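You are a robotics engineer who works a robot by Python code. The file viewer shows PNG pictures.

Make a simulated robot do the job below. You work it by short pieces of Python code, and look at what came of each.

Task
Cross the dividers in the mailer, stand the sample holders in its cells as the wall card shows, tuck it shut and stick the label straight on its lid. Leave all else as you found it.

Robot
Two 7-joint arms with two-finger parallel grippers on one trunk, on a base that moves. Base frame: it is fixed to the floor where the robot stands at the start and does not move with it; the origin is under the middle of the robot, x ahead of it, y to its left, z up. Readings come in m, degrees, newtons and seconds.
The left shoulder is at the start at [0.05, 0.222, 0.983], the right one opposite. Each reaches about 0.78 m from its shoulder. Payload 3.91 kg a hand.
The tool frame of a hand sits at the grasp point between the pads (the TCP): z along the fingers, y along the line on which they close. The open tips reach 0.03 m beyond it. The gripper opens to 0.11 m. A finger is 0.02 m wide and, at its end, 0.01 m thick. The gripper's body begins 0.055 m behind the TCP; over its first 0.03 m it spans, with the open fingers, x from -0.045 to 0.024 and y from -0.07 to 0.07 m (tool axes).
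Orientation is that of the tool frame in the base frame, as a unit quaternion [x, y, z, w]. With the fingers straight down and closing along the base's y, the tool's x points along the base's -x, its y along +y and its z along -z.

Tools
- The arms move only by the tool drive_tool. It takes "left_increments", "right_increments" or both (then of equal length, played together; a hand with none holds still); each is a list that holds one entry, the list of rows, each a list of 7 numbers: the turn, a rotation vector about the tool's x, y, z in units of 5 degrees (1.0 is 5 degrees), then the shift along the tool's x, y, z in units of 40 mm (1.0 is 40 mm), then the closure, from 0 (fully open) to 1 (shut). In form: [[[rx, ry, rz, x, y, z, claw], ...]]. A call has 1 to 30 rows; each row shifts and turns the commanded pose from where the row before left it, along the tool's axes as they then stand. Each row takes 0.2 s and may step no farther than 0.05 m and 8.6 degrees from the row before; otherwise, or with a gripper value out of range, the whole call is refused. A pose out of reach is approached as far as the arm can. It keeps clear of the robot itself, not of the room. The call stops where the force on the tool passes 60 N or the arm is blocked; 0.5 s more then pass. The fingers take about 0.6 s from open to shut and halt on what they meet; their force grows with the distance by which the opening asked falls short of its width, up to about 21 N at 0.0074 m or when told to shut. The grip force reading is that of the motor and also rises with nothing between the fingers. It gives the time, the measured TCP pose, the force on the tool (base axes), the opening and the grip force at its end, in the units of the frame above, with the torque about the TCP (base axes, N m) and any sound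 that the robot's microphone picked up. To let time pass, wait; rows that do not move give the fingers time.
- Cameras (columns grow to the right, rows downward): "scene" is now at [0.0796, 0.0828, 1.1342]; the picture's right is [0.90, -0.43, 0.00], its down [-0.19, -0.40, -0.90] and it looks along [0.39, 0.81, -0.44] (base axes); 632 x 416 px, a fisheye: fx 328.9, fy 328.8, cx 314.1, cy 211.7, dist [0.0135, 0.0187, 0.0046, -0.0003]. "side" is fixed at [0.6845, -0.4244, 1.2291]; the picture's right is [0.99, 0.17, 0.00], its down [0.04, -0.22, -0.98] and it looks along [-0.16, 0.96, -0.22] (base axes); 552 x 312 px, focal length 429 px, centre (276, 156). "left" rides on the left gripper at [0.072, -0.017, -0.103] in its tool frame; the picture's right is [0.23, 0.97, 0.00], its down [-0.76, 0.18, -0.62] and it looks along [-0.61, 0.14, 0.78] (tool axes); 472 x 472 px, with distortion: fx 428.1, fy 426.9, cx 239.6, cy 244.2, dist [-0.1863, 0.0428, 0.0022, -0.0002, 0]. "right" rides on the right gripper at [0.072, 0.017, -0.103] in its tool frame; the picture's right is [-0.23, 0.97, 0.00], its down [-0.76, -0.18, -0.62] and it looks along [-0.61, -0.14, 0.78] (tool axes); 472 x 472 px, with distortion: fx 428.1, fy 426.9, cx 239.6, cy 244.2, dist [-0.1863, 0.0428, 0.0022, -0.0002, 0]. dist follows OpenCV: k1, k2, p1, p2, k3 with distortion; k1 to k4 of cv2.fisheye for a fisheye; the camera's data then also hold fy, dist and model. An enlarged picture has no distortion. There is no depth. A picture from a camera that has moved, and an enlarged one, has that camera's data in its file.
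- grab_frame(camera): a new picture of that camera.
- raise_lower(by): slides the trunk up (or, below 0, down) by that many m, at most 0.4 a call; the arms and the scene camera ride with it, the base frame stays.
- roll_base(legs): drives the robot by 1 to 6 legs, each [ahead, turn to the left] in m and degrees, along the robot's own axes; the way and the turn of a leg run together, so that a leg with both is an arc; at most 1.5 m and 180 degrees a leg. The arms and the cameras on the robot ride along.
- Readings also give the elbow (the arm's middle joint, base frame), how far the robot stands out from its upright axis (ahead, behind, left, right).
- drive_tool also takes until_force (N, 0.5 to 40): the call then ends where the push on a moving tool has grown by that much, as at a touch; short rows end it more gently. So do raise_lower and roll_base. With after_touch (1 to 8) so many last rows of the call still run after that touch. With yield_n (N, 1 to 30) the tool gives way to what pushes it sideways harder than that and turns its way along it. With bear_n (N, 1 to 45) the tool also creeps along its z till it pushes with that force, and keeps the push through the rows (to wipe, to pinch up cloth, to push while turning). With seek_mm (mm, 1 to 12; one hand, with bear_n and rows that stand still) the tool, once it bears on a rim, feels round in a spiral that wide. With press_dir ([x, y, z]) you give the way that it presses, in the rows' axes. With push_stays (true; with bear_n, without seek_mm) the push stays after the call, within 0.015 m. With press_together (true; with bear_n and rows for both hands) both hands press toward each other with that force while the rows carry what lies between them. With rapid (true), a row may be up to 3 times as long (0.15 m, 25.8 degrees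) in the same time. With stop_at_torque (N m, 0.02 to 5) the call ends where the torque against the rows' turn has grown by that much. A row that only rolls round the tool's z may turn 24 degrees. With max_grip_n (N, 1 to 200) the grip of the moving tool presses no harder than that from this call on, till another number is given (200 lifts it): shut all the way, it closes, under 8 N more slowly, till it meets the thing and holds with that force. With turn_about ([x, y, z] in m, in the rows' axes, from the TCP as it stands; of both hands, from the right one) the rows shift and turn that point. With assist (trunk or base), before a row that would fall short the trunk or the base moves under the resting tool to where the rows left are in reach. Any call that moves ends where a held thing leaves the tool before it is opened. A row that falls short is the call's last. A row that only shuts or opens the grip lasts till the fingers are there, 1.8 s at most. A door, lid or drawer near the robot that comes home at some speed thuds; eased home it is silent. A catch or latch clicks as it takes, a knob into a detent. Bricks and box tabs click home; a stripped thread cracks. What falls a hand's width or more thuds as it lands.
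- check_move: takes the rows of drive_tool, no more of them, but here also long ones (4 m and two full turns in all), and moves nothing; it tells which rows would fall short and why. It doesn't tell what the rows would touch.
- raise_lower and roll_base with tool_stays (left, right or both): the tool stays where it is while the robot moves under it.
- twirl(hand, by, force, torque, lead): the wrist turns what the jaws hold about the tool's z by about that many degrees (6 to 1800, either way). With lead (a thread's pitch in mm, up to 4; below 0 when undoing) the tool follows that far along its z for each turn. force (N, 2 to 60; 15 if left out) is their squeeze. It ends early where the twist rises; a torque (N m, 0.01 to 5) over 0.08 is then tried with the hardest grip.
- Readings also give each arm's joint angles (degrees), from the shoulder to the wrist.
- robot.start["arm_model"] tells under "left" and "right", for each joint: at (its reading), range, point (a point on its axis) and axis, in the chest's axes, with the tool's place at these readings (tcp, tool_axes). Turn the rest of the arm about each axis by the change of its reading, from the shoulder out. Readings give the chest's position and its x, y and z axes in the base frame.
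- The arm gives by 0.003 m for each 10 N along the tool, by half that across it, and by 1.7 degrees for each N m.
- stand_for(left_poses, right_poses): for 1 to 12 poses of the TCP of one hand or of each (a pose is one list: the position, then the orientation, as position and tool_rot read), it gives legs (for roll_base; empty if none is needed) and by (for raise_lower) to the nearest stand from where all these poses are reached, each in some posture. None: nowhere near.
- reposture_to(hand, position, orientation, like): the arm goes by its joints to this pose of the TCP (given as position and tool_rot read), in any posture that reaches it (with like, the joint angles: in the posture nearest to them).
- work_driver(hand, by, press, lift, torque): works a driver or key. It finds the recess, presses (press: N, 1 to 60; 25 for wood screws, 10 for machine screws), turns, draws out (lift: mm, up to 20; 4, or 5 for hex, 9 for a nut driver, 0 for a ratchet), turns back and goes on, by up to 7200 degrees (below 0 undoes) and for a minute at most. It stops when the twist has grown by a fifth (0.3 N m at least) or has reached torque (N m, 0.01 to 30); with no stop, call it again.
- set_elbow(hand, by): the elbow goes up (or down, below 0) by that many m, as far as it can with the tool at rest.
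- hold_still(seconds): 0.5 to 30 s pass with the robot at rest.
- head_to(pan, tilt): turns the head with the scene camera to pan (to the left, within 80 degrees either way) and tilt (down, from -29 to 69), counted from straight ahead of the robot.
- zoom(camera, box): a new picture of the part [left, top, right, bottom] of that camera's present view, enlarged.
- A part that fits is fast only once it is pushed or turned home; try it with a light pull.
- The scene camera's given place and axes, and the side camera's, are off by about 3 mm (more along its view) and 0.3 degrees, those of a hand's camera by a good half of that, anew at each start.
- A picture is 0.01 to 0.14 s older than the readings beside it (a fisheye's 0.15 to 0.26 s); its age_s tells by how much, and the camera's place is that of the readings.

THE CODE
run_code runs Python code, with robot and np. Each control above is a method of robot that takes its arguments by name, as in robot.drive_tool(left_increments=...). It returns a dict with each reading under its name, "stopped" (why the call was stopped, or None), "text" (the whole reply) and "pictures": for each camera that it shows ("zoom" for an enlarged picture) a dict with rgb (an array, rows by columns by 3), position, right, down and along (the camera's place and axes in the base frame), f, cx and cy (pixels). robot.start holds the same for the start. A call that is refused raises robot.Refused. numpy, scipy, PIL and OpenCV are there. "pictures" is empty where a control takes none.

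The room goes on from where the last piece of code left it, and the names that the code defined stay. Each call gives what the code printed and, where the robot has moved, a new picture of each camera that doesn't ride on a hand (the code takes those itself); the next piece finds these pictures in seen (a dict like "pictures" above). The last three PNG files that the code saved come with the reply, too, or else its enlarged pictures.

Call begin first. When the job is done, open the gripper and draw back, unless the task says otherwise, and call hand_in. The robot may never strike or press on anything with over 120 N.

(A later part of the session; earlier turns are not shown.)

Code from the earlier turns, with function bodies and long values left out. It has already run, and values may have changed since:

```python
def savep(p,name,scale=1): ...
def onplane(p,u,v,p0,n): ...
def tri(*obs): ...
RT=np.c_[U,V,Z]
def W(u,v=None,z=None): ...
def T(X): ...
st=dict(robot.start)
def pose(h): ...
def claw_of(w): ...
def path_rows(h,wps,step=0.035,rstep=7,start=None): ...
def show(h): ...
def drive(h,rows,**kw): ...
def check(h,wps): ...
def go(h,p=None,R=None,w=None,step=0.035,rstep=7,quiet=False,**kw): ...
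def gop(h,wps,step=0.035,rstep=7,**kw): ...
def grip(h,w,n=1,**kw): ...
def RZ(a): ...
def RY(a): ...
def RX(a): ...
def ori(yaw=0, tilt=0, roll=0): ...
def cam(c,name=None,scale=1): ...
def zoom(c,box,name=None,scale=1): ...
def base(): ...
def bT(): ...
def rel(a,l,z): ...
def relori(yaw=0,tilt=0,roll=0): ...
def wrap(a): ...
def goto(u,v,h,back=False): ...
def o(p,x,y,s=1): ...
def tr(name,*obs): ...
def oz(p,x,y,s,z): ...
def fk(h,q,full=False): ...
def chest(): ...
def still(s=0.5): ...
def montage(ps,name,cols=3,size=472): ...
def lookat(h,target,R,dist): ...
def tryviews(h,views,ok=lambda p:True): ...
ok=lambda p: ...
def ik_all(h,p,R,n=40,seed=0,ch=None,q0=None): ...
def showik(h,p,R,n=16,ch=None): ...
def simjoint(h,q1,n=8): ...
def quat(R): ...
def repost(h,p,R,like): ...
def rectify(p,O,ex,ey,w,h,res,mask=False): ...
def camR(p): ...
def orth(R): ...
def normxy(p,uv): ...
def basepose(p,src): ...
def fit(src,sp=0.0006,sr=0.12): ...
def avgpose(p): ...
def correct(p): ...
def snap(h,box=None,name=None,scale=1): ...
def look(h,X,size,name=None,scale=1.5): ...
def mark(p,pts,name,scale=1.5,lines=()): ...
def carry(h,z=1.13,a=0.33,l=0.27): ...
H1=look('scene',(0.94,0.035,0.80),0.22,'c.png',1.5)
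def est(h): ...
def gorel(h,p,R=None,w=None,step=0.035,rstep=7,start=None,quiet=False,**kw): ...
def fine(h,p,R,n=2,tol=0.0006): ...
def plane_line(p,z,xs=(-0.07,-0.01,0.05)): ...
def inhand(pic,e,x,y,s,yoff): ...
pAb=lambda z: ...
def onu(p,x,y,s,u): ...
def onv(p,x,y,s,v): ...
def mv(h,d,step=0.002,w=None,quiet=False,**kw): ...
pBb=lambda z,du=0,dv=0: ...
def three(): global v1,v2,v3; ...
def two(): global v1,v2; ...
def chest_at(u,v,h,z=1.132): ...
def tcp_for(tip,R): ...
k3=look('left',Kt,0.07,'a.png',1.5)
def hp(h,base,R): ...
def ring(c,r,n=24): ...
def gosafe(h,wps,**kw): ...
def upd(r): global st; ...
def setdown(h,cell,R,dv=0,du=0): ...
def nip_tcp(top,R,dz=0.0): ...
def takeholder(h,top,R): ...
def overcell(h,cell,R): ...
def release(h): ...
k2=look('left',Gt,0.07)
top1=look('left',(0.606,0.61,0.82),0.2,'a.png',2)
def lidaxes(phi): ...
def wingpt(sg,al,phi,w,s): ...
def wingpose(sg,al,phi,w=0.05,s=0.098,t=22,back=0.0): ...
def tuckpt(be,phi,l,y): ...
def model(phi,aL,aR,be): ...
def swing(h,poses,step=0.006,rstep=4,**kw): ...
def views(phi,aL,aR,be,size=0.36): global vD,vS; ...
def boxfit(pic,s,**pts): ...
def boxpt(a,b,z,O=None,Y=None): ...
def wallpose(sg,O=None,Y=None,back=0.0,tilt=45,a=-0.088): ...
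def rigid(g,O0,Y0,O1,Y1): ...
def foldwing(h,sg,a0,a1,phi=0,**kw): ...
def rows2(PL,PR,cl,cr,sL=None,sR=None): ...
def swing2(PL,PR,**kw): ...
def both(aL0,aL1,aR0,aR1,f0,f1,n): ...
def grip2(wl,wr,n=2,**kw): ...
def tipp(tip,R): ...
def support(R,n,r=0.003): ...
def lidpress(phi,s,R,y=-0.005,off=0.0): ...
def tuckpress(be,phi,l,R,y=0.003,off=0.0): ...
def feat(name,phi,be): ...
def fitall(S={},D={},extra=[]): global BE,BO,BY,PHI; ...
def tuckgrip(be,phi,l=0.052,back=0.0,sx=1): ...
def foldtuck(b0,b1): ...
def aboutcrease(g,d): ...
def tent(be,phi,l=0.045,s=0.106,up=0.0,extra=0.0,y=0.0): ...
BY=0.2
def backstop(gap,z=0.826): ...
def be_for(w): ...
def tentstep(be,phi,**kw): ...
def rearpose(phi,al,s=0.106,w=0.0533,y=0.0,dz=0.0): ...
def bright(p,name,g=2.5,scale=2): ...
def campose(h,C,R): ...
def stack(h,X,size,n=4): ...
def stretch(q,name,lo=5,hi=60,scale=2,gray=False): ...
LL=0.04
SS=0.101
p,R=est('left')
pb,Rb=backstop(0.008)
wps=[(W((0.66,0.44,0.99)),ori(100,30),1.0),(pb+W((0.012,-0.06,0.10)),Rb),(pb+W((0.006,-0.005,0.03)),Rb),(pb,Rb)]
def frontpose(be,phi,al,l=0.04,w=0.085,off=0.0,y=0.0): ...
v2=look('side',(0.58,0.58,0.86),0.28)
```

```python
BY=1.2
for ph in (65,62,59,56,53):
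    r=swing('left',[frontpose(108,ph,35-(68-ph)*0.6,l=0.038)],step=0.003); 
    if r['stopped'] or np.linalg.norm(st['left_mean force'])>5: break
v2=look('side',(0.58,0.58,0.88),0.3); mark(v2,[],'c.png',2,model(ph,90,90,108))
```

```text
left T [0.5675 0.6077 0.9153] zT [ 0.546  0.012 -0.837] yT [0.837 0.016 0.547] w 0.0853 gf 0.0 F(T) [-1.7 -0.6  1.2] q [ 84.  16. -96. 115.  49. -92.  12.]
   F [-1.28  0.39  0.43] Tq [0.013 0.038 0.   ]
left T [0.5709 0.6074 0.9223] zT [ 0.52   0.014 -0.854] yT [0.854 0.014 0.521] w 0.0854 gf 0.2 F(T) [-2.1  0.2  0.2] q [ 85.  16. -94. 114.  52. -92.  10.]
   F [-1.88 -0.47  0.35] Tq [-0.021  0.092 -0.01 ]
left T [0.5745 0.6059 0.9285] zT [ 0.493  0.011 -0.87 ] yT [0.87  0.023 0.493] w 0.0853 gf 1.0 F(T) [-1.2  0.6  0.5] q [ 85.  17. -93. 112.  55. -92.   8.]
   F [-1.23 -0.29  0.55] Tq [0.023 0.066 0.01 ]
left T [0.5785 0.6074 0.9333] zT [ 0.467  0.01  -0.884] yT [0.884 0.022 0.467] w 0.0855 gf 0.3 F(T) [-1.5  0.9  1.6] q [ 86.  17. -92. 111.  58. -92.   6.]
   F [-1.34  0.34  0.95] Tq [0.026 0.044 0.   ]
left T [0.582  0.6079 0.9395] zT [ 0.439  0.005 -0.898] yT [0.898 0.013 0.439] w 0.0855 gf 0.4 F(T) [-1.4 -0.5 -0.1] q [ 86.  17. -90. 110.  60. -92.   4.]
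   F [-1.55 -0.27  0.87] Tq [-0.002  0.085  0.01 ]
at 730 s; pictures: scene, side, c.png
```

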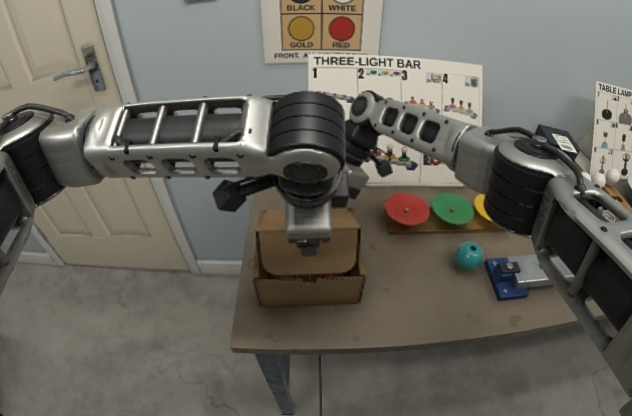

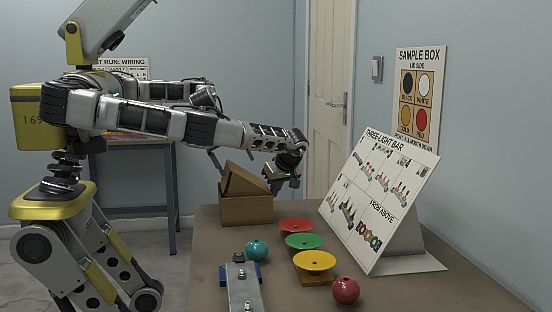

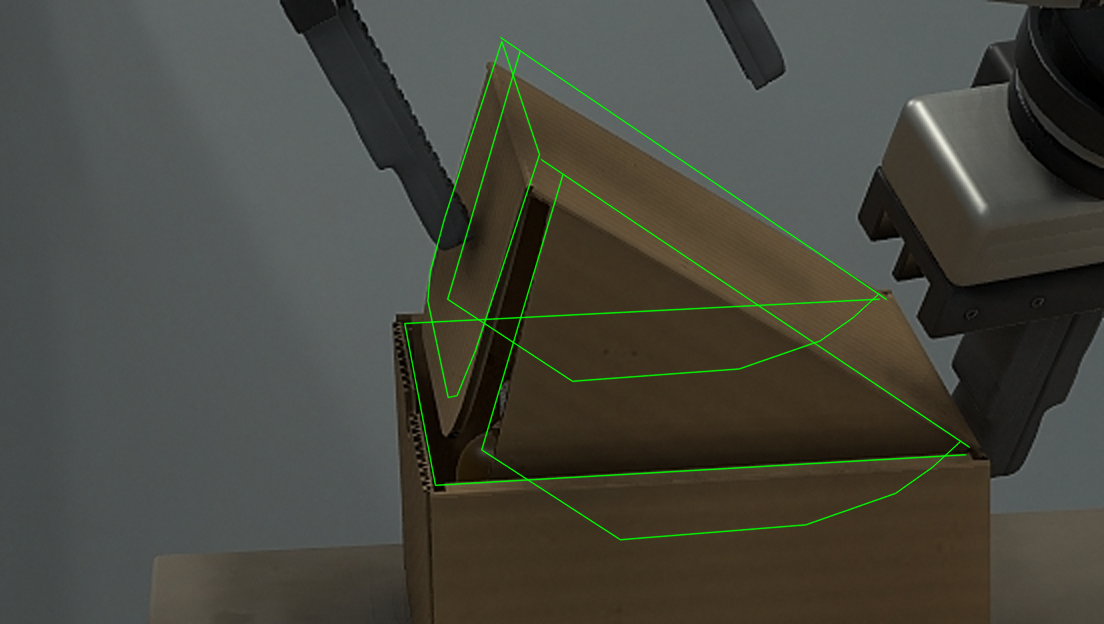

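```python
for ph in (51,49):
    r=swing('left',[frontpose(107,ph,35-(68-ph)*0.6,l=0.038)],step=0.003)
v2=look('side',(0.58,0.58,0.88),0.3); mark(v2,[],'b.png',2,model(54,90,90,108))
r=swing('left',[frontpose(98,50,24,l=0.038),frontpose(85,50,24,l=0.038),frontpose(85,50,24,l=0.038,off=0.015)],step=0.003)
v2=look('side',(0.58,0.58,0.88),0.3); mark(v2,[],'c.png',2,model(52,90,90,88))
```

```text
left T [0.5835 0.6072 0.945 ] zT [ 0.414  0.009 -0.91 ] yT [0.91  0.019 0.414] w 0.0855 gf 0.7 F(T) [-1.5 -0.   0. ] q [ 87.  17. -89. 108.  62. -92.   2.]
   F [-1.38  0.16  0.41] Tq [-0.006  0.076  0.01 ]
left T [0.5866 0.6084 0.9477] zT [ 0.403  0.009 -0.915] yT [0.915 0.021 0.403] w 0.0855 gf 0.3 F(T) [-1.2  0.2  1.4] q [ 87.  17. -89. 107.  64. -92.   1.]
   F [-1.81 -0.33  0.73] Tq [-0.031  0.095  0.02 ]
left T [0.5629 0.6086 0.9635] zT [ 0.407  0.009 -0.913] yT [0.913 0.021 0.407] w 0.0855 gf 0.0 F(T) [ 0.4 -0.6 -0.1] q [ 89.  17. -88. 112.  66. -95.   5.]
   F [-0.5   0.    0.12] Tq [ 0.009 -0.003 -0.02 ]
at 736 s; pictures: scene, side, b.png, c.png
```

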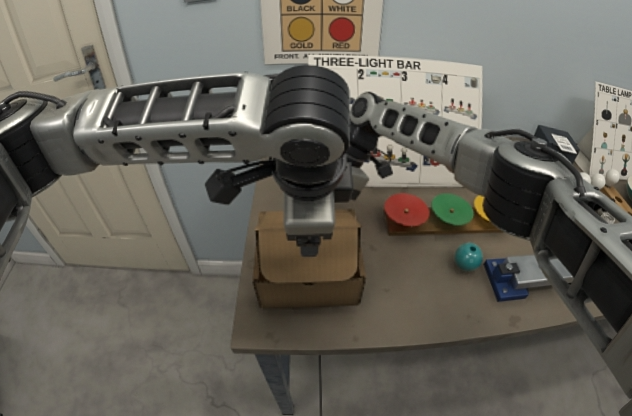

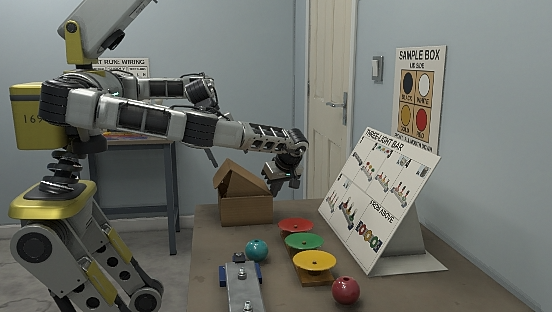

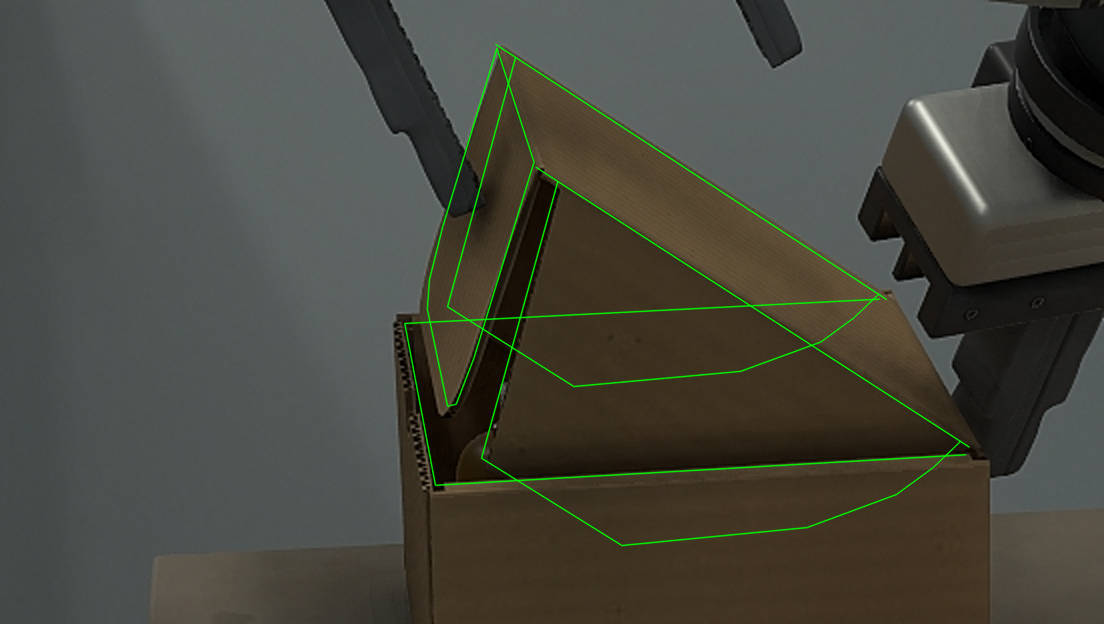

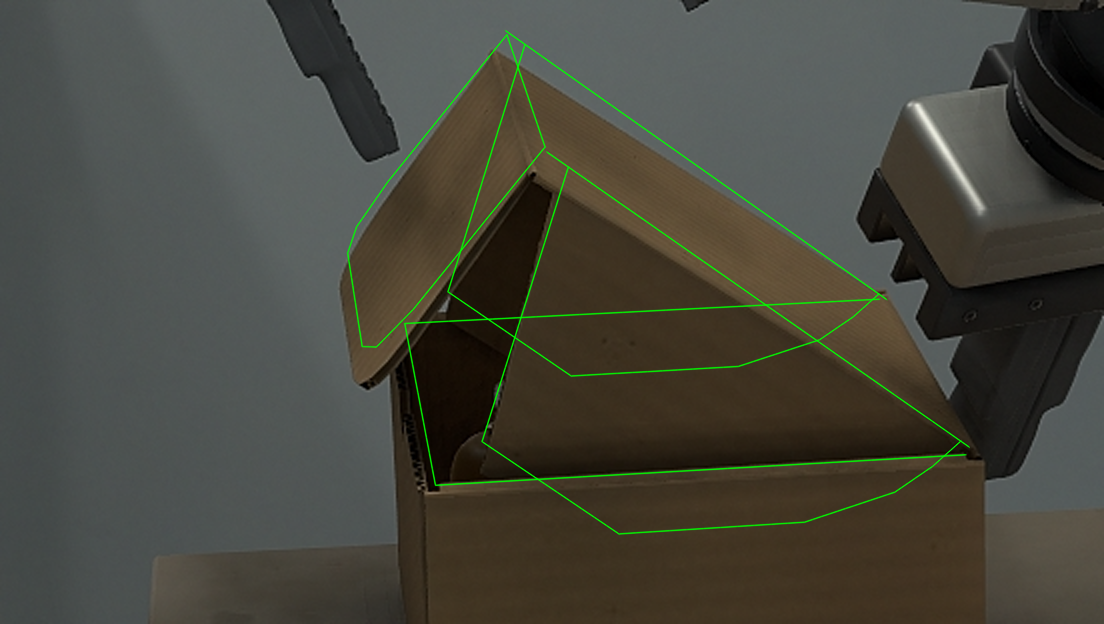

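```python
p,R=pose('right')
gosafe('right',[(p+W((0.012,-0.005,0.03)),R),(p+W((0.012,-0.06,0.10)),R),(W((0.6,0.36,1.02)),ori(80,10))],step=0.03,rstep=6)
def edgegrip(be,phi,l=0.05,y=0.053,w=0.014):
    es,en,ev=lidaxes(phi); b=np.radians(be); d=np.cos(b)*es+np.sin(b)*en; n=np.sin(b)*es-np.cos(b)*en
    R=RT@np.c_[d,-n,-ev]; assert np.linalg.det(R)>0
    return tipp(tuckpt(be,phi,l,y),R)+(claw_of(w),)
p,R=pose('left')
e0=edgegrip(87,55,y=0.10)
wps=[(p+W((-0.01,0.03,0.04)),R),(W((0.55,0.73,0.98)),ori(-90,40),claw_of(0.014)),(e0[0]+W((0,0.01,0.03)),e0[1],e0[2]),e0]
print(T(e0[0])); print(check('left',wps+[edgegrip(87,55),edgegrip(65,46),edgegrip(45,38)]))
for e in (e0,edgegrip(45,38)): showik('left',e[0],e[1]) if False else None
```

```text
right T [0.5995 0.3605 1.0221] zT [ 0.035  0.168 -0.985] yT [-0.985  0.173 -0.005] w 0.0002 gf 16.2 F(T) [0.  0.1 0.3] q [105.  56. -96. 100. 105. -87. -37.]
[0.534  0.7372 0.8865]
every row is in reach
at 739 s; pictures: scene, side
```

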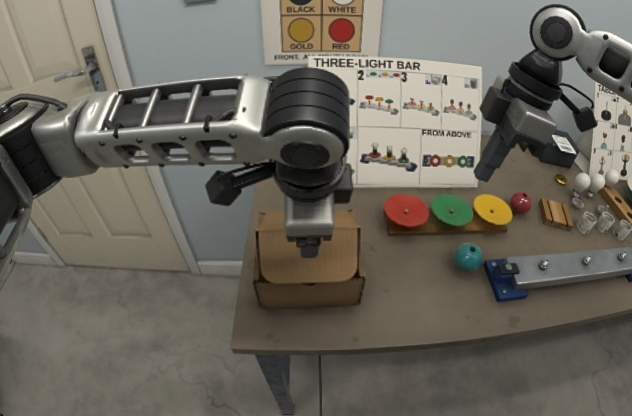

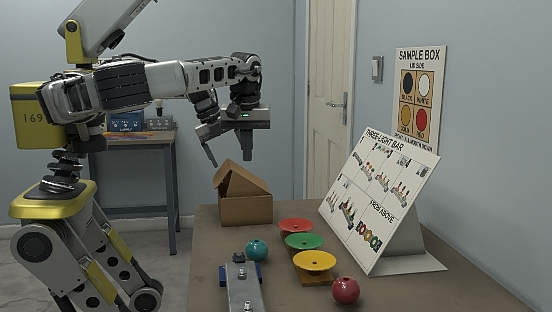

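```python
gosafe('left',wps,step=0.025,rstep=7); still()
vS=look('scene',(0.6,0.63,0.87),0.3); mark(vS,[],'a.png',1.6,model(55,90,90,87))
v2=look('side',(0.58,0.58,0.88),0.3); mark(v2,[],'b.png',2,model(55,90,90,87))
kL=snap('left'); mark(kL,[],'c.png',2,model(55,90,90,87))
```

```text
left T [0.535  0.7378 0.8885] zT [ 0.015 -1.    -0.002] yT [ 0.784  0.014 -0.62 ] w 0.0138 gf 0.0 F(T) [1.2 0.7 0.7] q [ 19.  52. -41.  96. 148. -59. -64.]
at 744 s; pictures: scene, side, a.png, b.png, c.png
```

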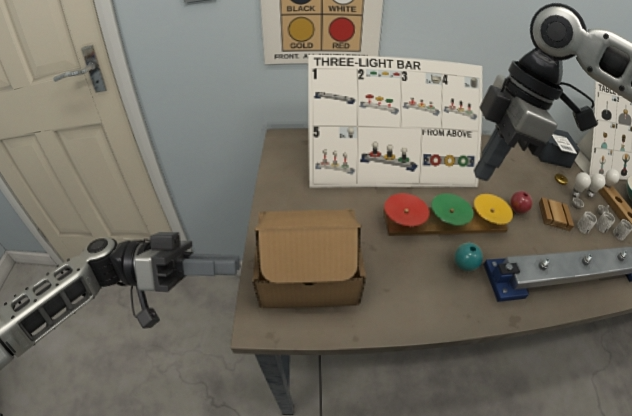

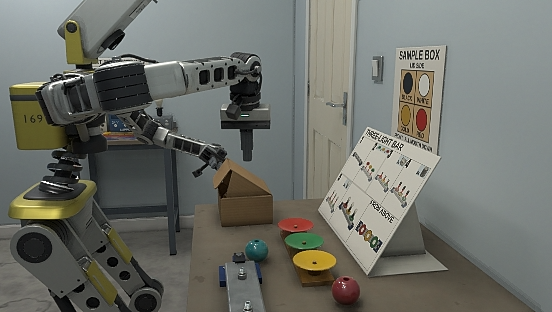

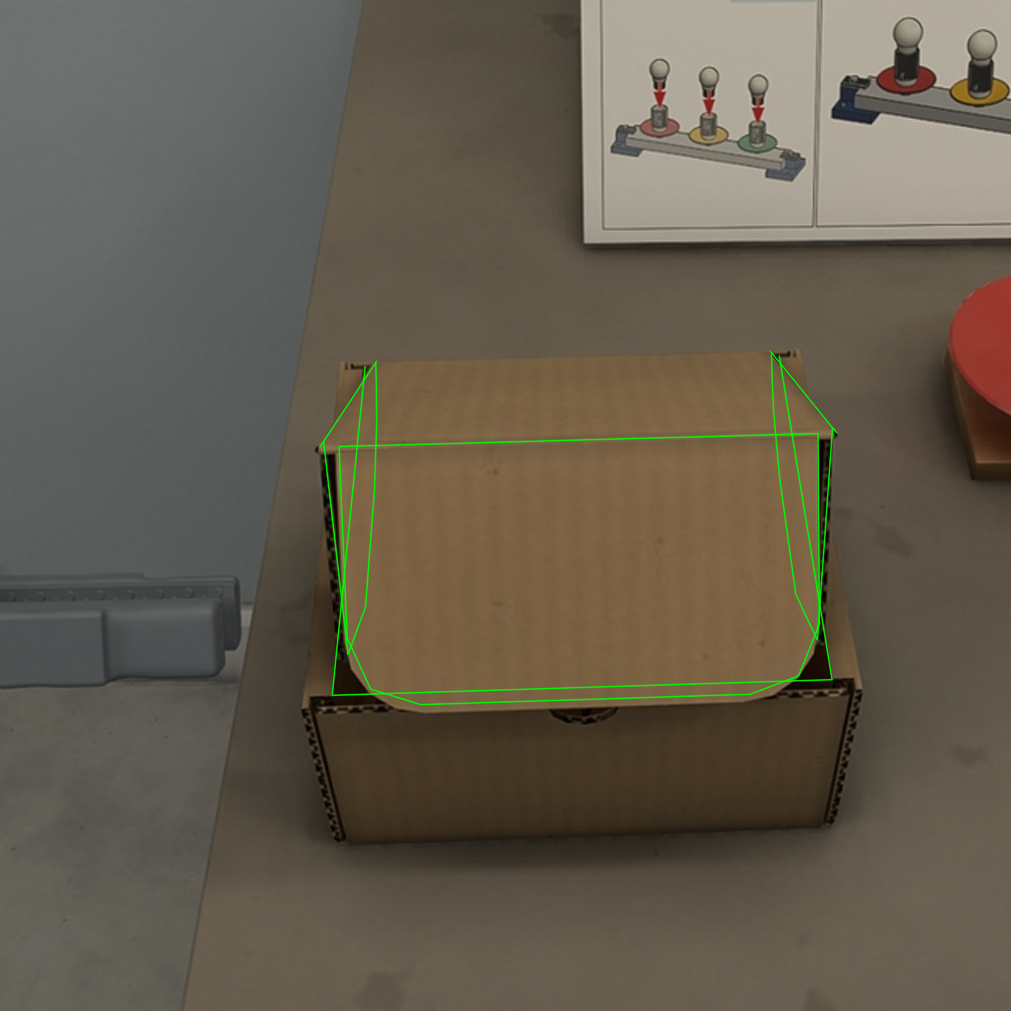

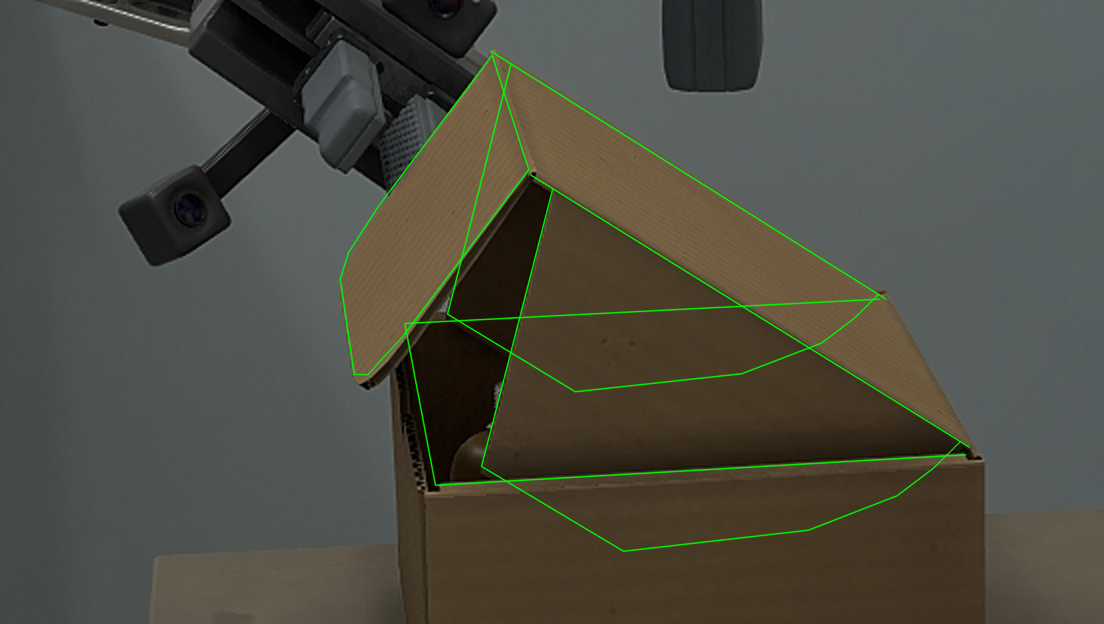

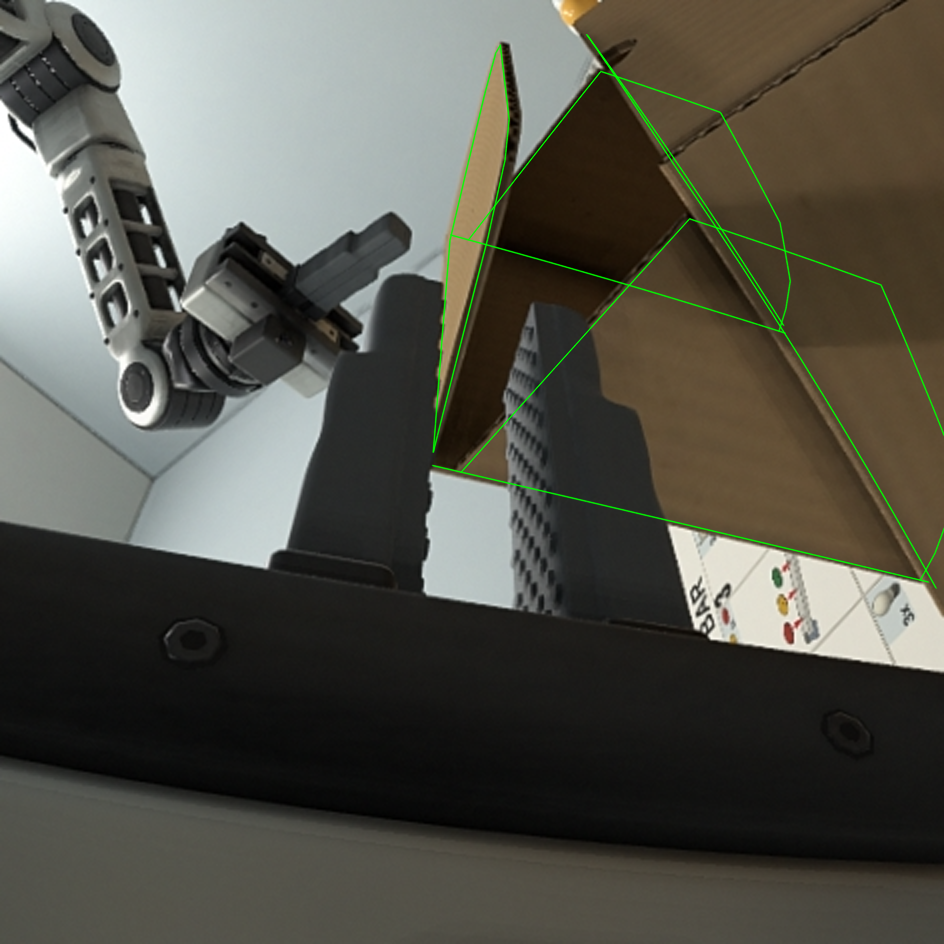

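```python
BO=np.array([0.6826,0.6103,0.8445]); BY=1.0
r=swing('left',[edgegrip(88,55,l=0.052,y=0.075)],step=0.008,until_force=3)
r=swing('left',[edgegrip(88,55,l=0.052,y=0.053)],step=0.004,until_force=3)
kL=look('left',tuckpt(88,55,0.052,0.06),0.08); mark(kL,[],'c.png',2,model(55,90,90,88))
```

```text
left T [0.5316 0.7115 0.8828] zT [ 0.024 -1.    -0.002] yT [ 0.802  0.021 -0.597] w 0.0138 gf 0.0 F(T) [ 0.3  0.4 -0.4] q [ 18.  48. -40.  97. 144. -56. -63.]
   F [-0.1  -0.36 -0.37] Tq [-0.022  0.029 -0.02 ]
left T [0.5348 0.6907 0.8835] zT [ 0.015 -1.    -0.002] yT [ 0.797  0.013 -0.604] w 0.0138 gf 0.0 F(T) [-0.2 -0.   1.2] q [ 19.  46. -42.  98. 141. -54. -61.]
   F [0.13 0.16 0.06] Tq [ 0.012 -0.057  0.   ]
at 749 s; pictures: scene, side, c.png
```

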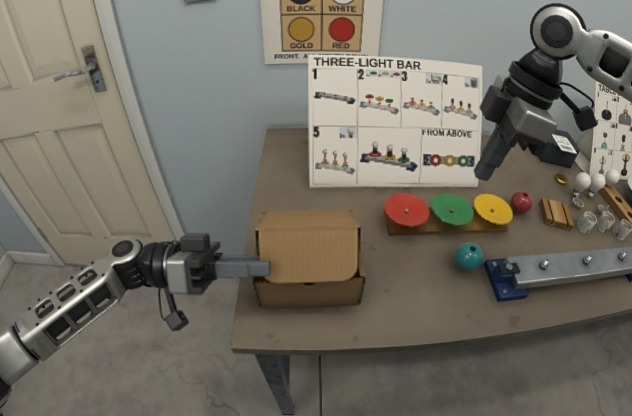

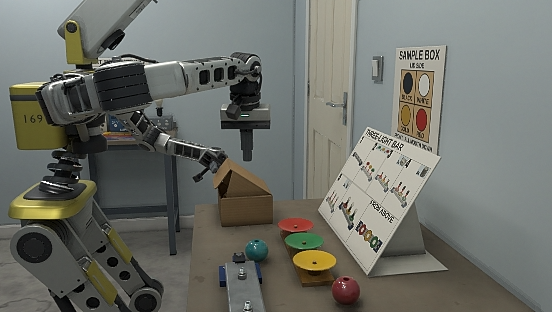

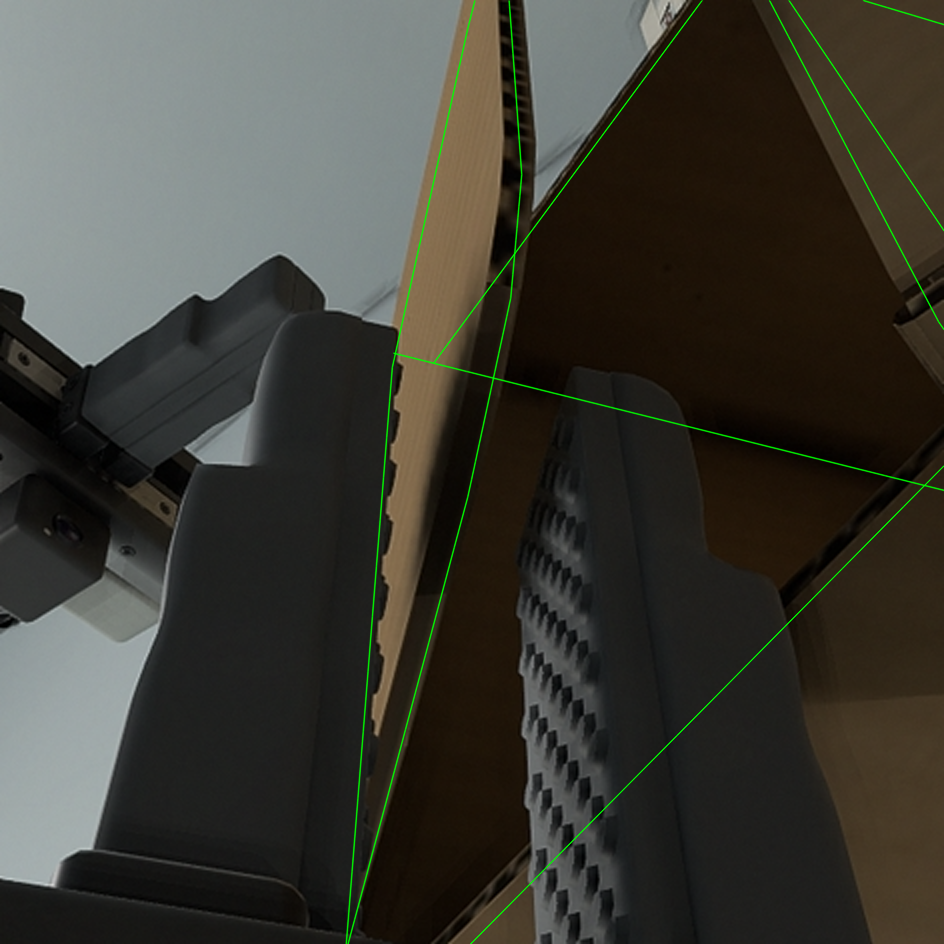

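```python
r=drive('left',[[0,0,0,0,0,0,1.0]],max_grip_n=12); still(); show('left'); print(T(st['left_mean force']).round(1))
def eg(be,ph): return edgegrip(be,ph,l=0.052,y=0.053)[:2]
for be,ph in ((80,52),(72,49),(63,45),(54,41),(46,38)):
    r=swing('left',[eg(be,ph)],step=0.004,rstep=2)
    if r['stopped'] or np.linalg.norm(st['left_mean force'])>5: break
vS=look('scene',(0.6,0.63,0.89),0.3); mark(vS,[],'a.png',1.6,model(ph,90,90,be))
v2=look('side',(0.58,0.58,0.88),0.36); mark(v2,[],'b.png',2,model(ph,90,90,be))
```

```text
left T [0.5346 0.6908 0.8837] zT [ 0.015 -1.     0.002] yT [ 0.8    0.011 -0.6  ] w 0.0023 gf 13.0 F(T) [-0.4  0.   0.9] q [ 19.  46. -42.  98. 142. -54. -62.]
[-0.3 -0.1  0.4]
left T [0.5334 0.6901 0.8968] zT [ 0.019 -1.    -0.002] yT [ 0.666  0.014 -0.746] w 0.0022 gf 12.7 F(T) [ 0.7 -0.1  0.7] q [ 21.  48. -44. 100. 143. -52. -50.]
   F [-0.51 -0.17  0.59] Tq [ 0.015 -0.079  0.01 ]
left T [0.5305 0.6906 0.9112] zT [ 0.017 -1.    -0.006] yT [ 0.517  0.014 -0.856] w 0.0022 gf 13.0 F(T) [-0.1 -0.1 -0.7] q [ 21.  49. -43. 103. 143. -51. -37.]
   F [ 0.2  -0.06 -0.3 ] Tq [ 0.009 -0.035  0.04 ]
left T [0.5326 0.6923 0.927 ] zT [ 0.01  -1.     0.007] yT [ 0.314 -0.004 -0.95 ] w 0.0023 gf 13.0 F(T) [ 0.2 -1.   0.7] q [ 23.  50. -44. 104. 145. -51. -23.]
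   F [-0.86 -0.18  0.27] Tq [ 0.094 -0.064 -0.03 ]
left T [0.5365 0.6906 0.947 ] zT [ 0.024 -1.    -0.007] yT [ 0.081  0.009 -0.997] w 0.0022 gf 13.0 F(T) [ 0.1  1.  -0.5] q [ 25.  51. -43. 107. 143. -49.  -5.]
   F [-0.15  0.63 -0.17] Tq [ 0.044 -0.026  0.03 ]
left T [0.5421 0.6901 0.9615] zT [ 0.02 -1.   -0.  ] yT [-0.099 -0.002 -0.995] w 0.0022 gf 12.0 F(T) [-0.3 -0.1 -0.8] q [ 28.  52. -45. 107. 145. -48.   6.]
   F [ 0.15 -0.21 -1.52] Tq [0.105 0.027 0.03 ]
at 761 s; pictures: scene, side, a.png, b.png
```

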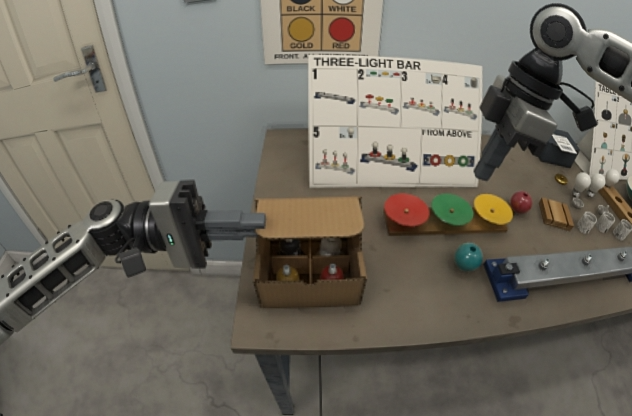

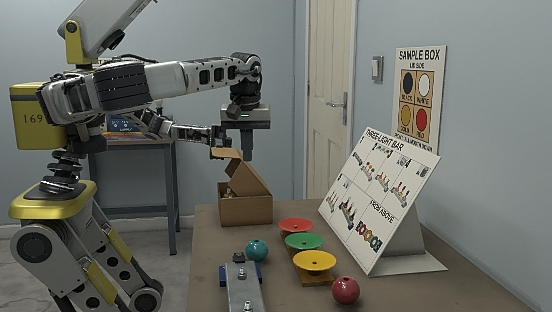

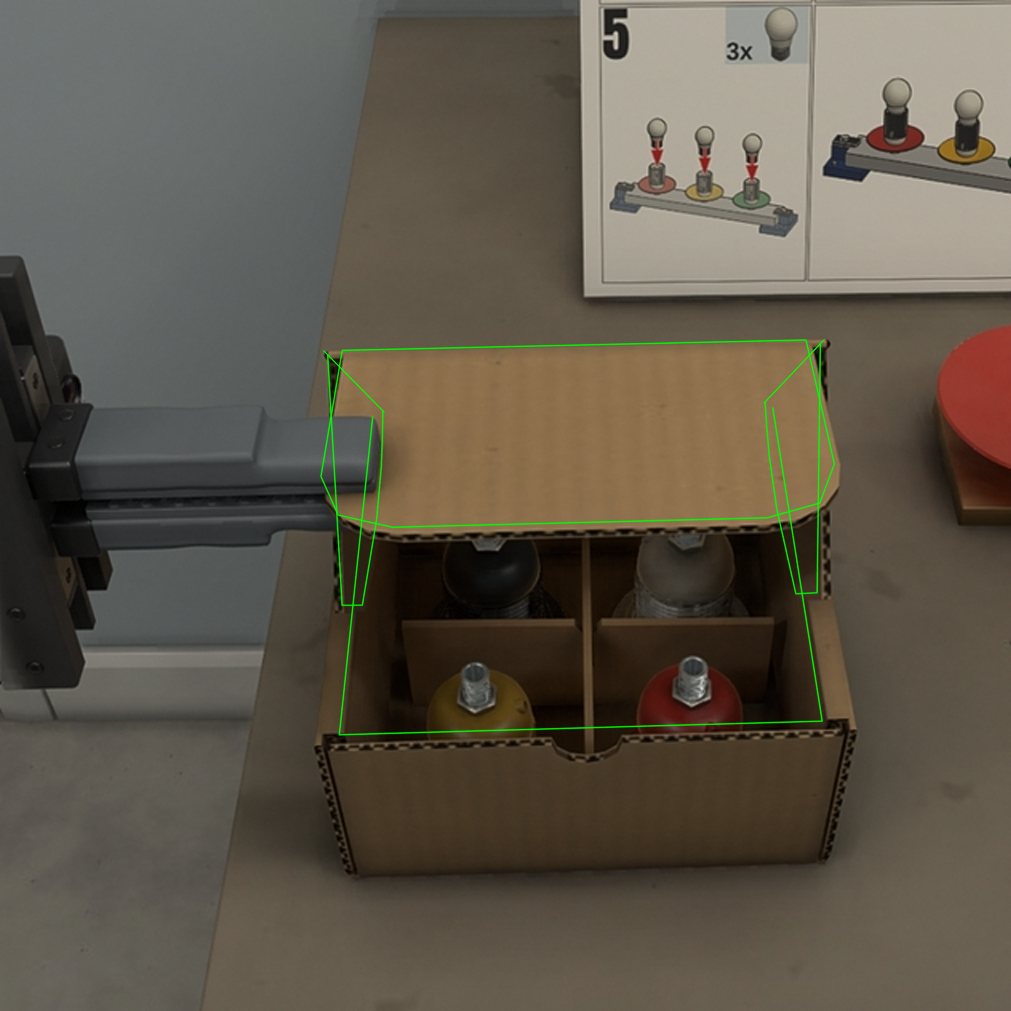

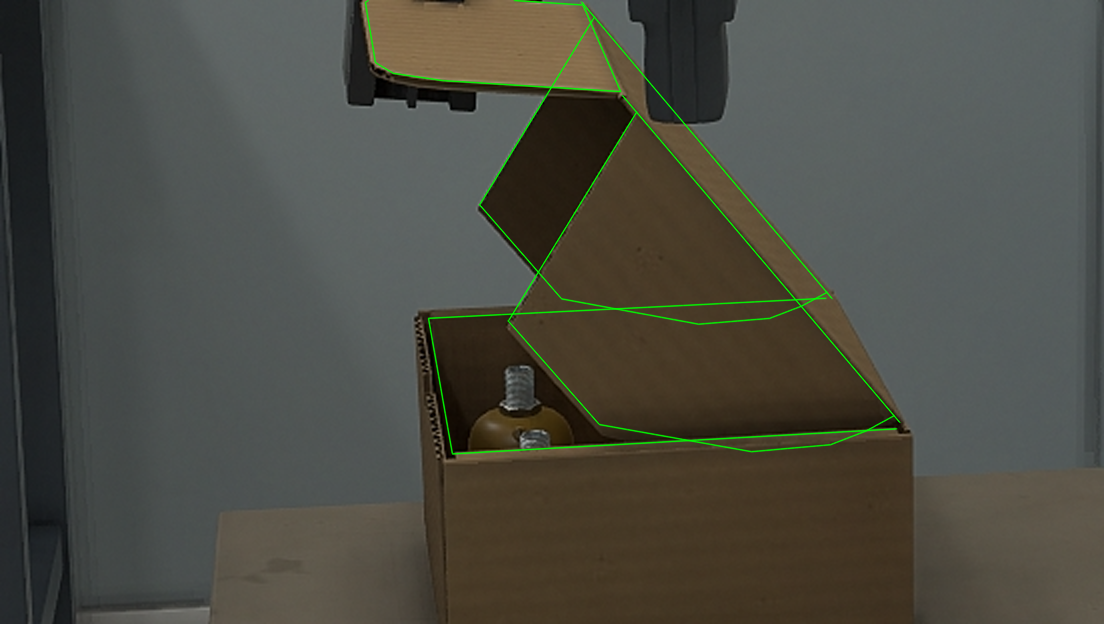

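```python
Rv=ori(90,3); pv=campose('right',(0.545,0.40,1.075),Rv); print(T(pv))
r=gosafe('right',[(pv,Rv,claw_of(0.1))],step=0.025,rstep=6); still()
q=stack('right',(0.565,0.61,0.80),0.16,2); IN1=q; stretch(q,'c.png',0,130)
sI=look('scene',(0.60,0.61,0.82),0.2); stretch(sI,'a.png',0,150,1.6)
print(T(q['position']))
```

```text
[0.562  0.4773 0.9759]
right T [0.5613 0.4782 0.973 ] zT [-0.007  0.051 -0.999] yT [-1.     0.006  0.007] w 0.0999 gf 0.1 F(T) [ 1.   0.3 -0.4] q [ 102.   39. -100.  108.  100.  -83.  -22.]
[0.5449 0.3983 1.0759]
at 763 s; pictures: scene, side, c.png, a.png
```

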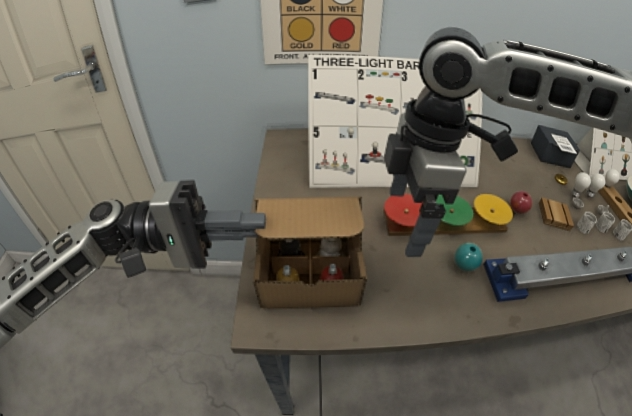

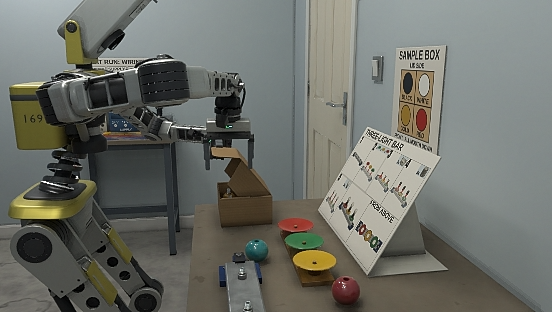

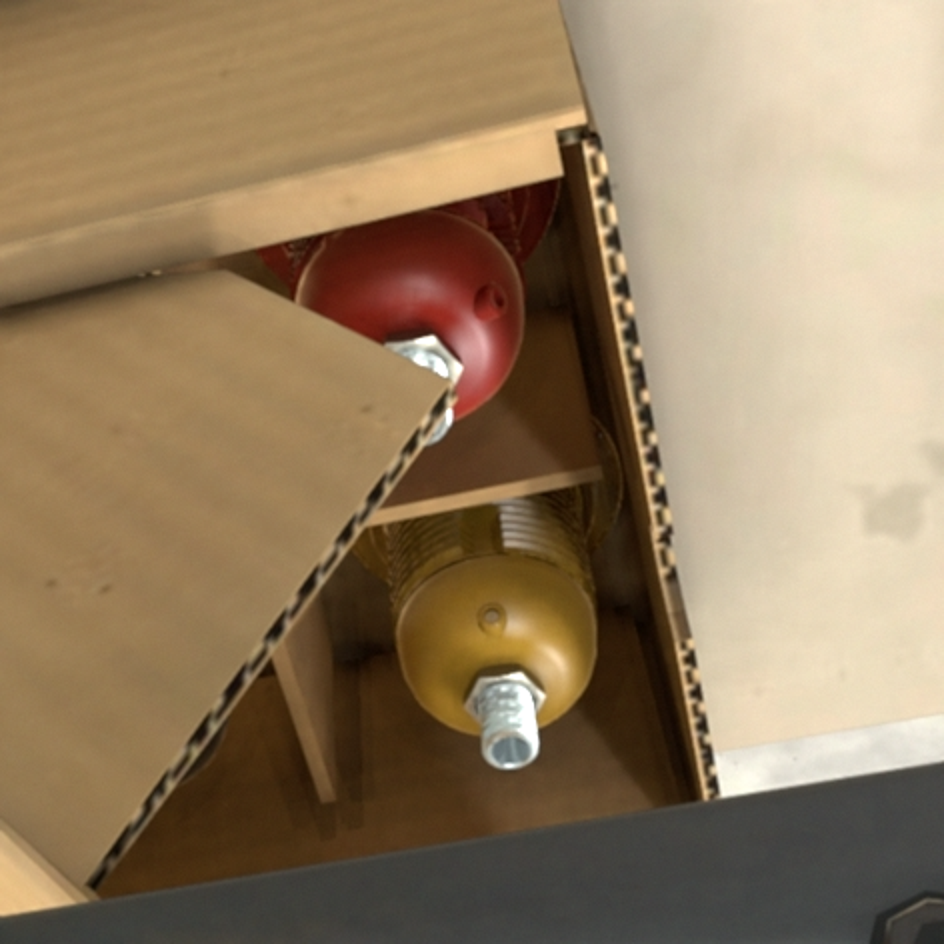

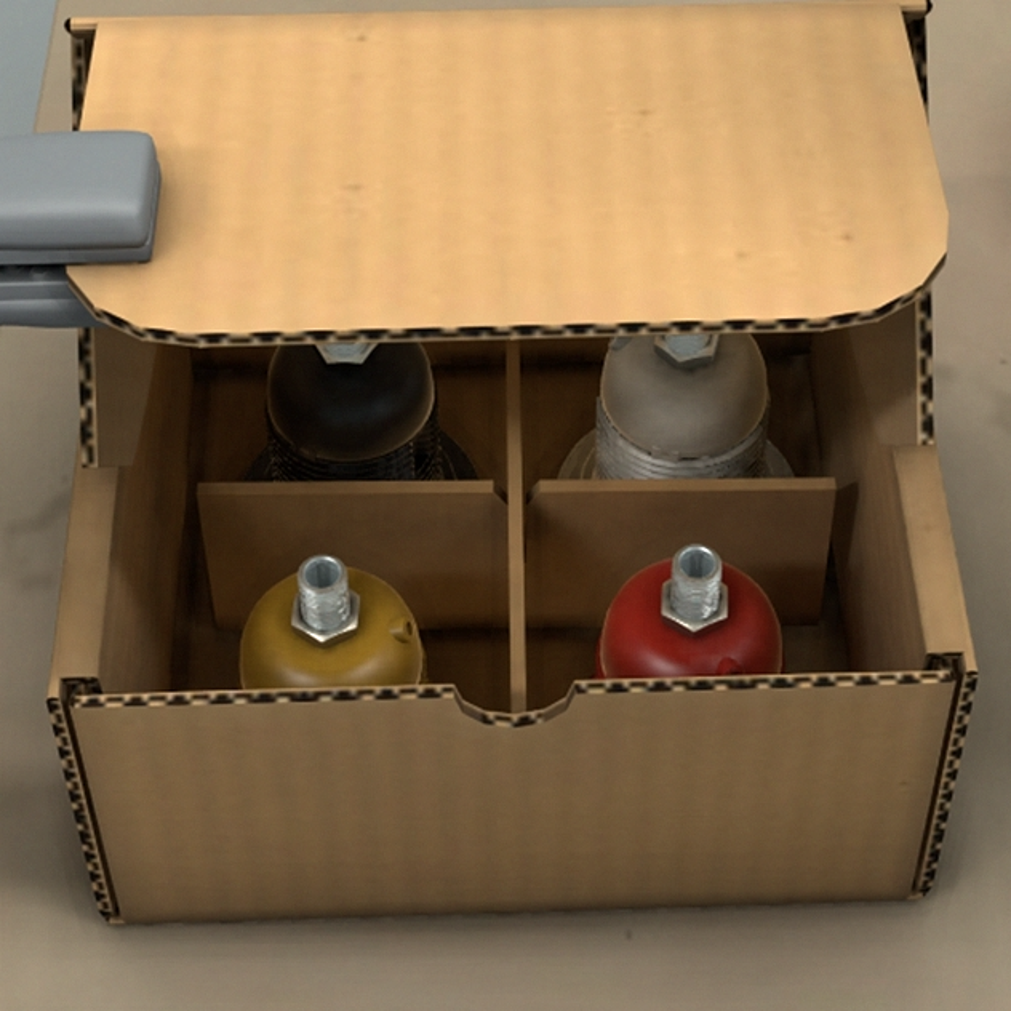

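```python
q2=stack('right',(0.545,0.605,0.79),0.1,3); IN2=q2; stretch(q2,'c.png',0,80)
print('rim inner',[oz(IN1,x,y,2,0.844).round(4) for x,y in[(583,142),(702,800)]])
print('div top end',[oz(IN1,x,y,2,0.8135).round(4) for x,y in[(598,466),(601,480),(372,514)]])
print('div bottom end',onv(IN1,570,314,2,0.607).round(4))
print('A top left end',[oz(IN1,x,y,2,0.8135).round(4) for x,y in[(320,802),(335,800)]])
print('gold nipple',tr('gold',o(IN1,511,748,2),o(sI,322,573,1.6)))
print('A ends (scene)',[oz(sI,x,y,1.6,0.8135).round(4) for x,y in[(198,488),(836,484),(493,486),(540,485)]], 'B',[oz(sI,x,y,1.6,0.8135).round(4) for x,y in[(514,345),(518,705)]])
boxfit(sI,1.6,FLo=(49,699),FRo=(977,671))
```

```text
rim inner [array([0.5371, 0.5275, 0.844 ]), array([0.5356, 0.6565, 0.844 ])]
div top end [array([0.5425, 0.6043, 0.8135]), array([0.5424, 0.6074, 0.8135]), array([0.5814, 0.6051, 0.8135])]
div bottom end [0.542  0.607  0.7633]
A top left end [array([0.6067, 0.6723, 0.8135]), array([0.6037, 0.6725, 0.8135])]
gold [0.566  0.6434 0.8363] err mm [0.1 0.1]
gold nipple [0.566  0.6434 0.8363]
A ends (scene) [array([0.604 , 0.6722, 0.8135]), array([0.6029, 0.5392, 0.8135]), array([0.6036, 0.6108, 0.8135]), array([0.6037, 0.6009, 0.8135])] B [array([0.6419, 0.6061, 0.8135]), array([0.5505, 0.606 , 0.8135])]
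box hinge mid [0.6828 0.6089] yaw 1.1 centre [0.6088 0.6074] res mm [0. 0.]
at 763 s; pictures: c.png
```

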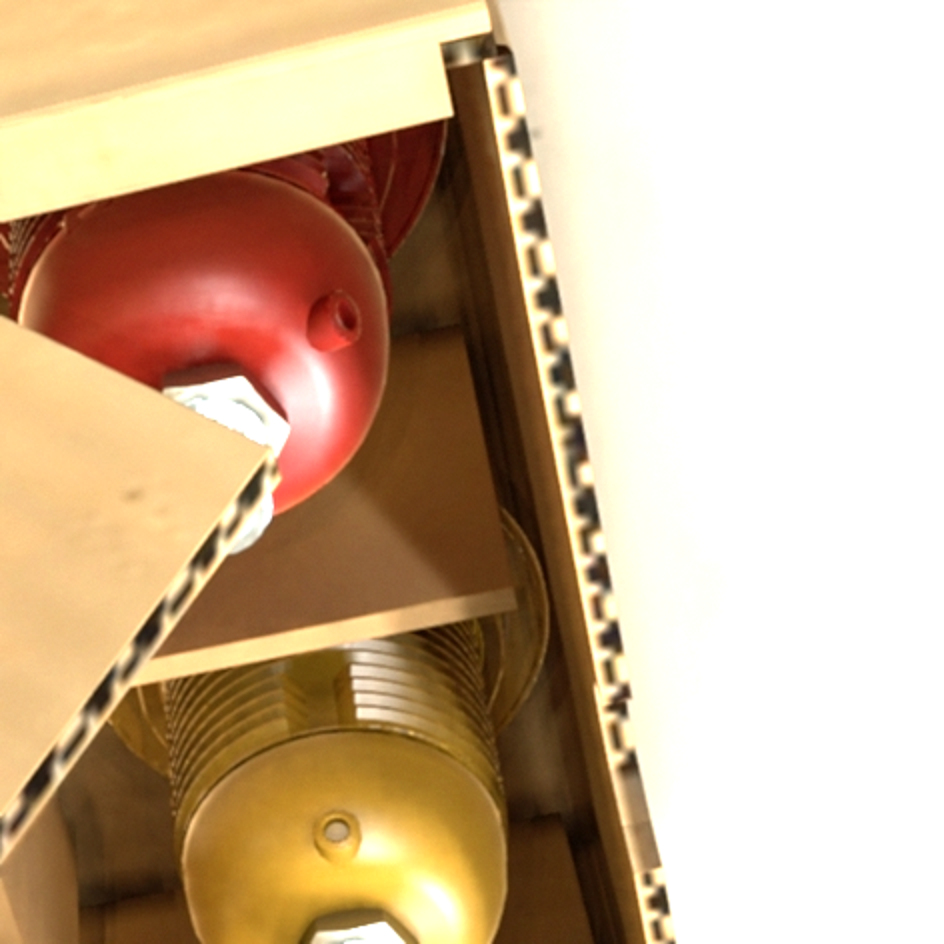

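```python
savep(H1,'a.png',1.5); savep(k3,'b.png',2); savep(k2,'c.png',2)
for nm,(x,y) in dict(gold=(666,381),red=(345,319),white=(289,638),black=(602,684)).items(): print(nm,oz(top1,x,y,2,0.8363).round(4))
print('red now',oz(sI,697,562,1.6,0.8363).round(4),'gold now',oz(sI,322,573,1.6,0.8363).round(4))
```

```text
gold [0.5733 0.6427 0.8363]
red [0.5741 0.5768 0.8363]
white [0.644  0.5747 0.8363]
black [0.6422 0.6443 0.8363]
red now [0.5674 0.5712 0.8363] gold now [0.5659 0.6434 0.8363]
at 763 s; pictures: a.png, b.png, c.png
```

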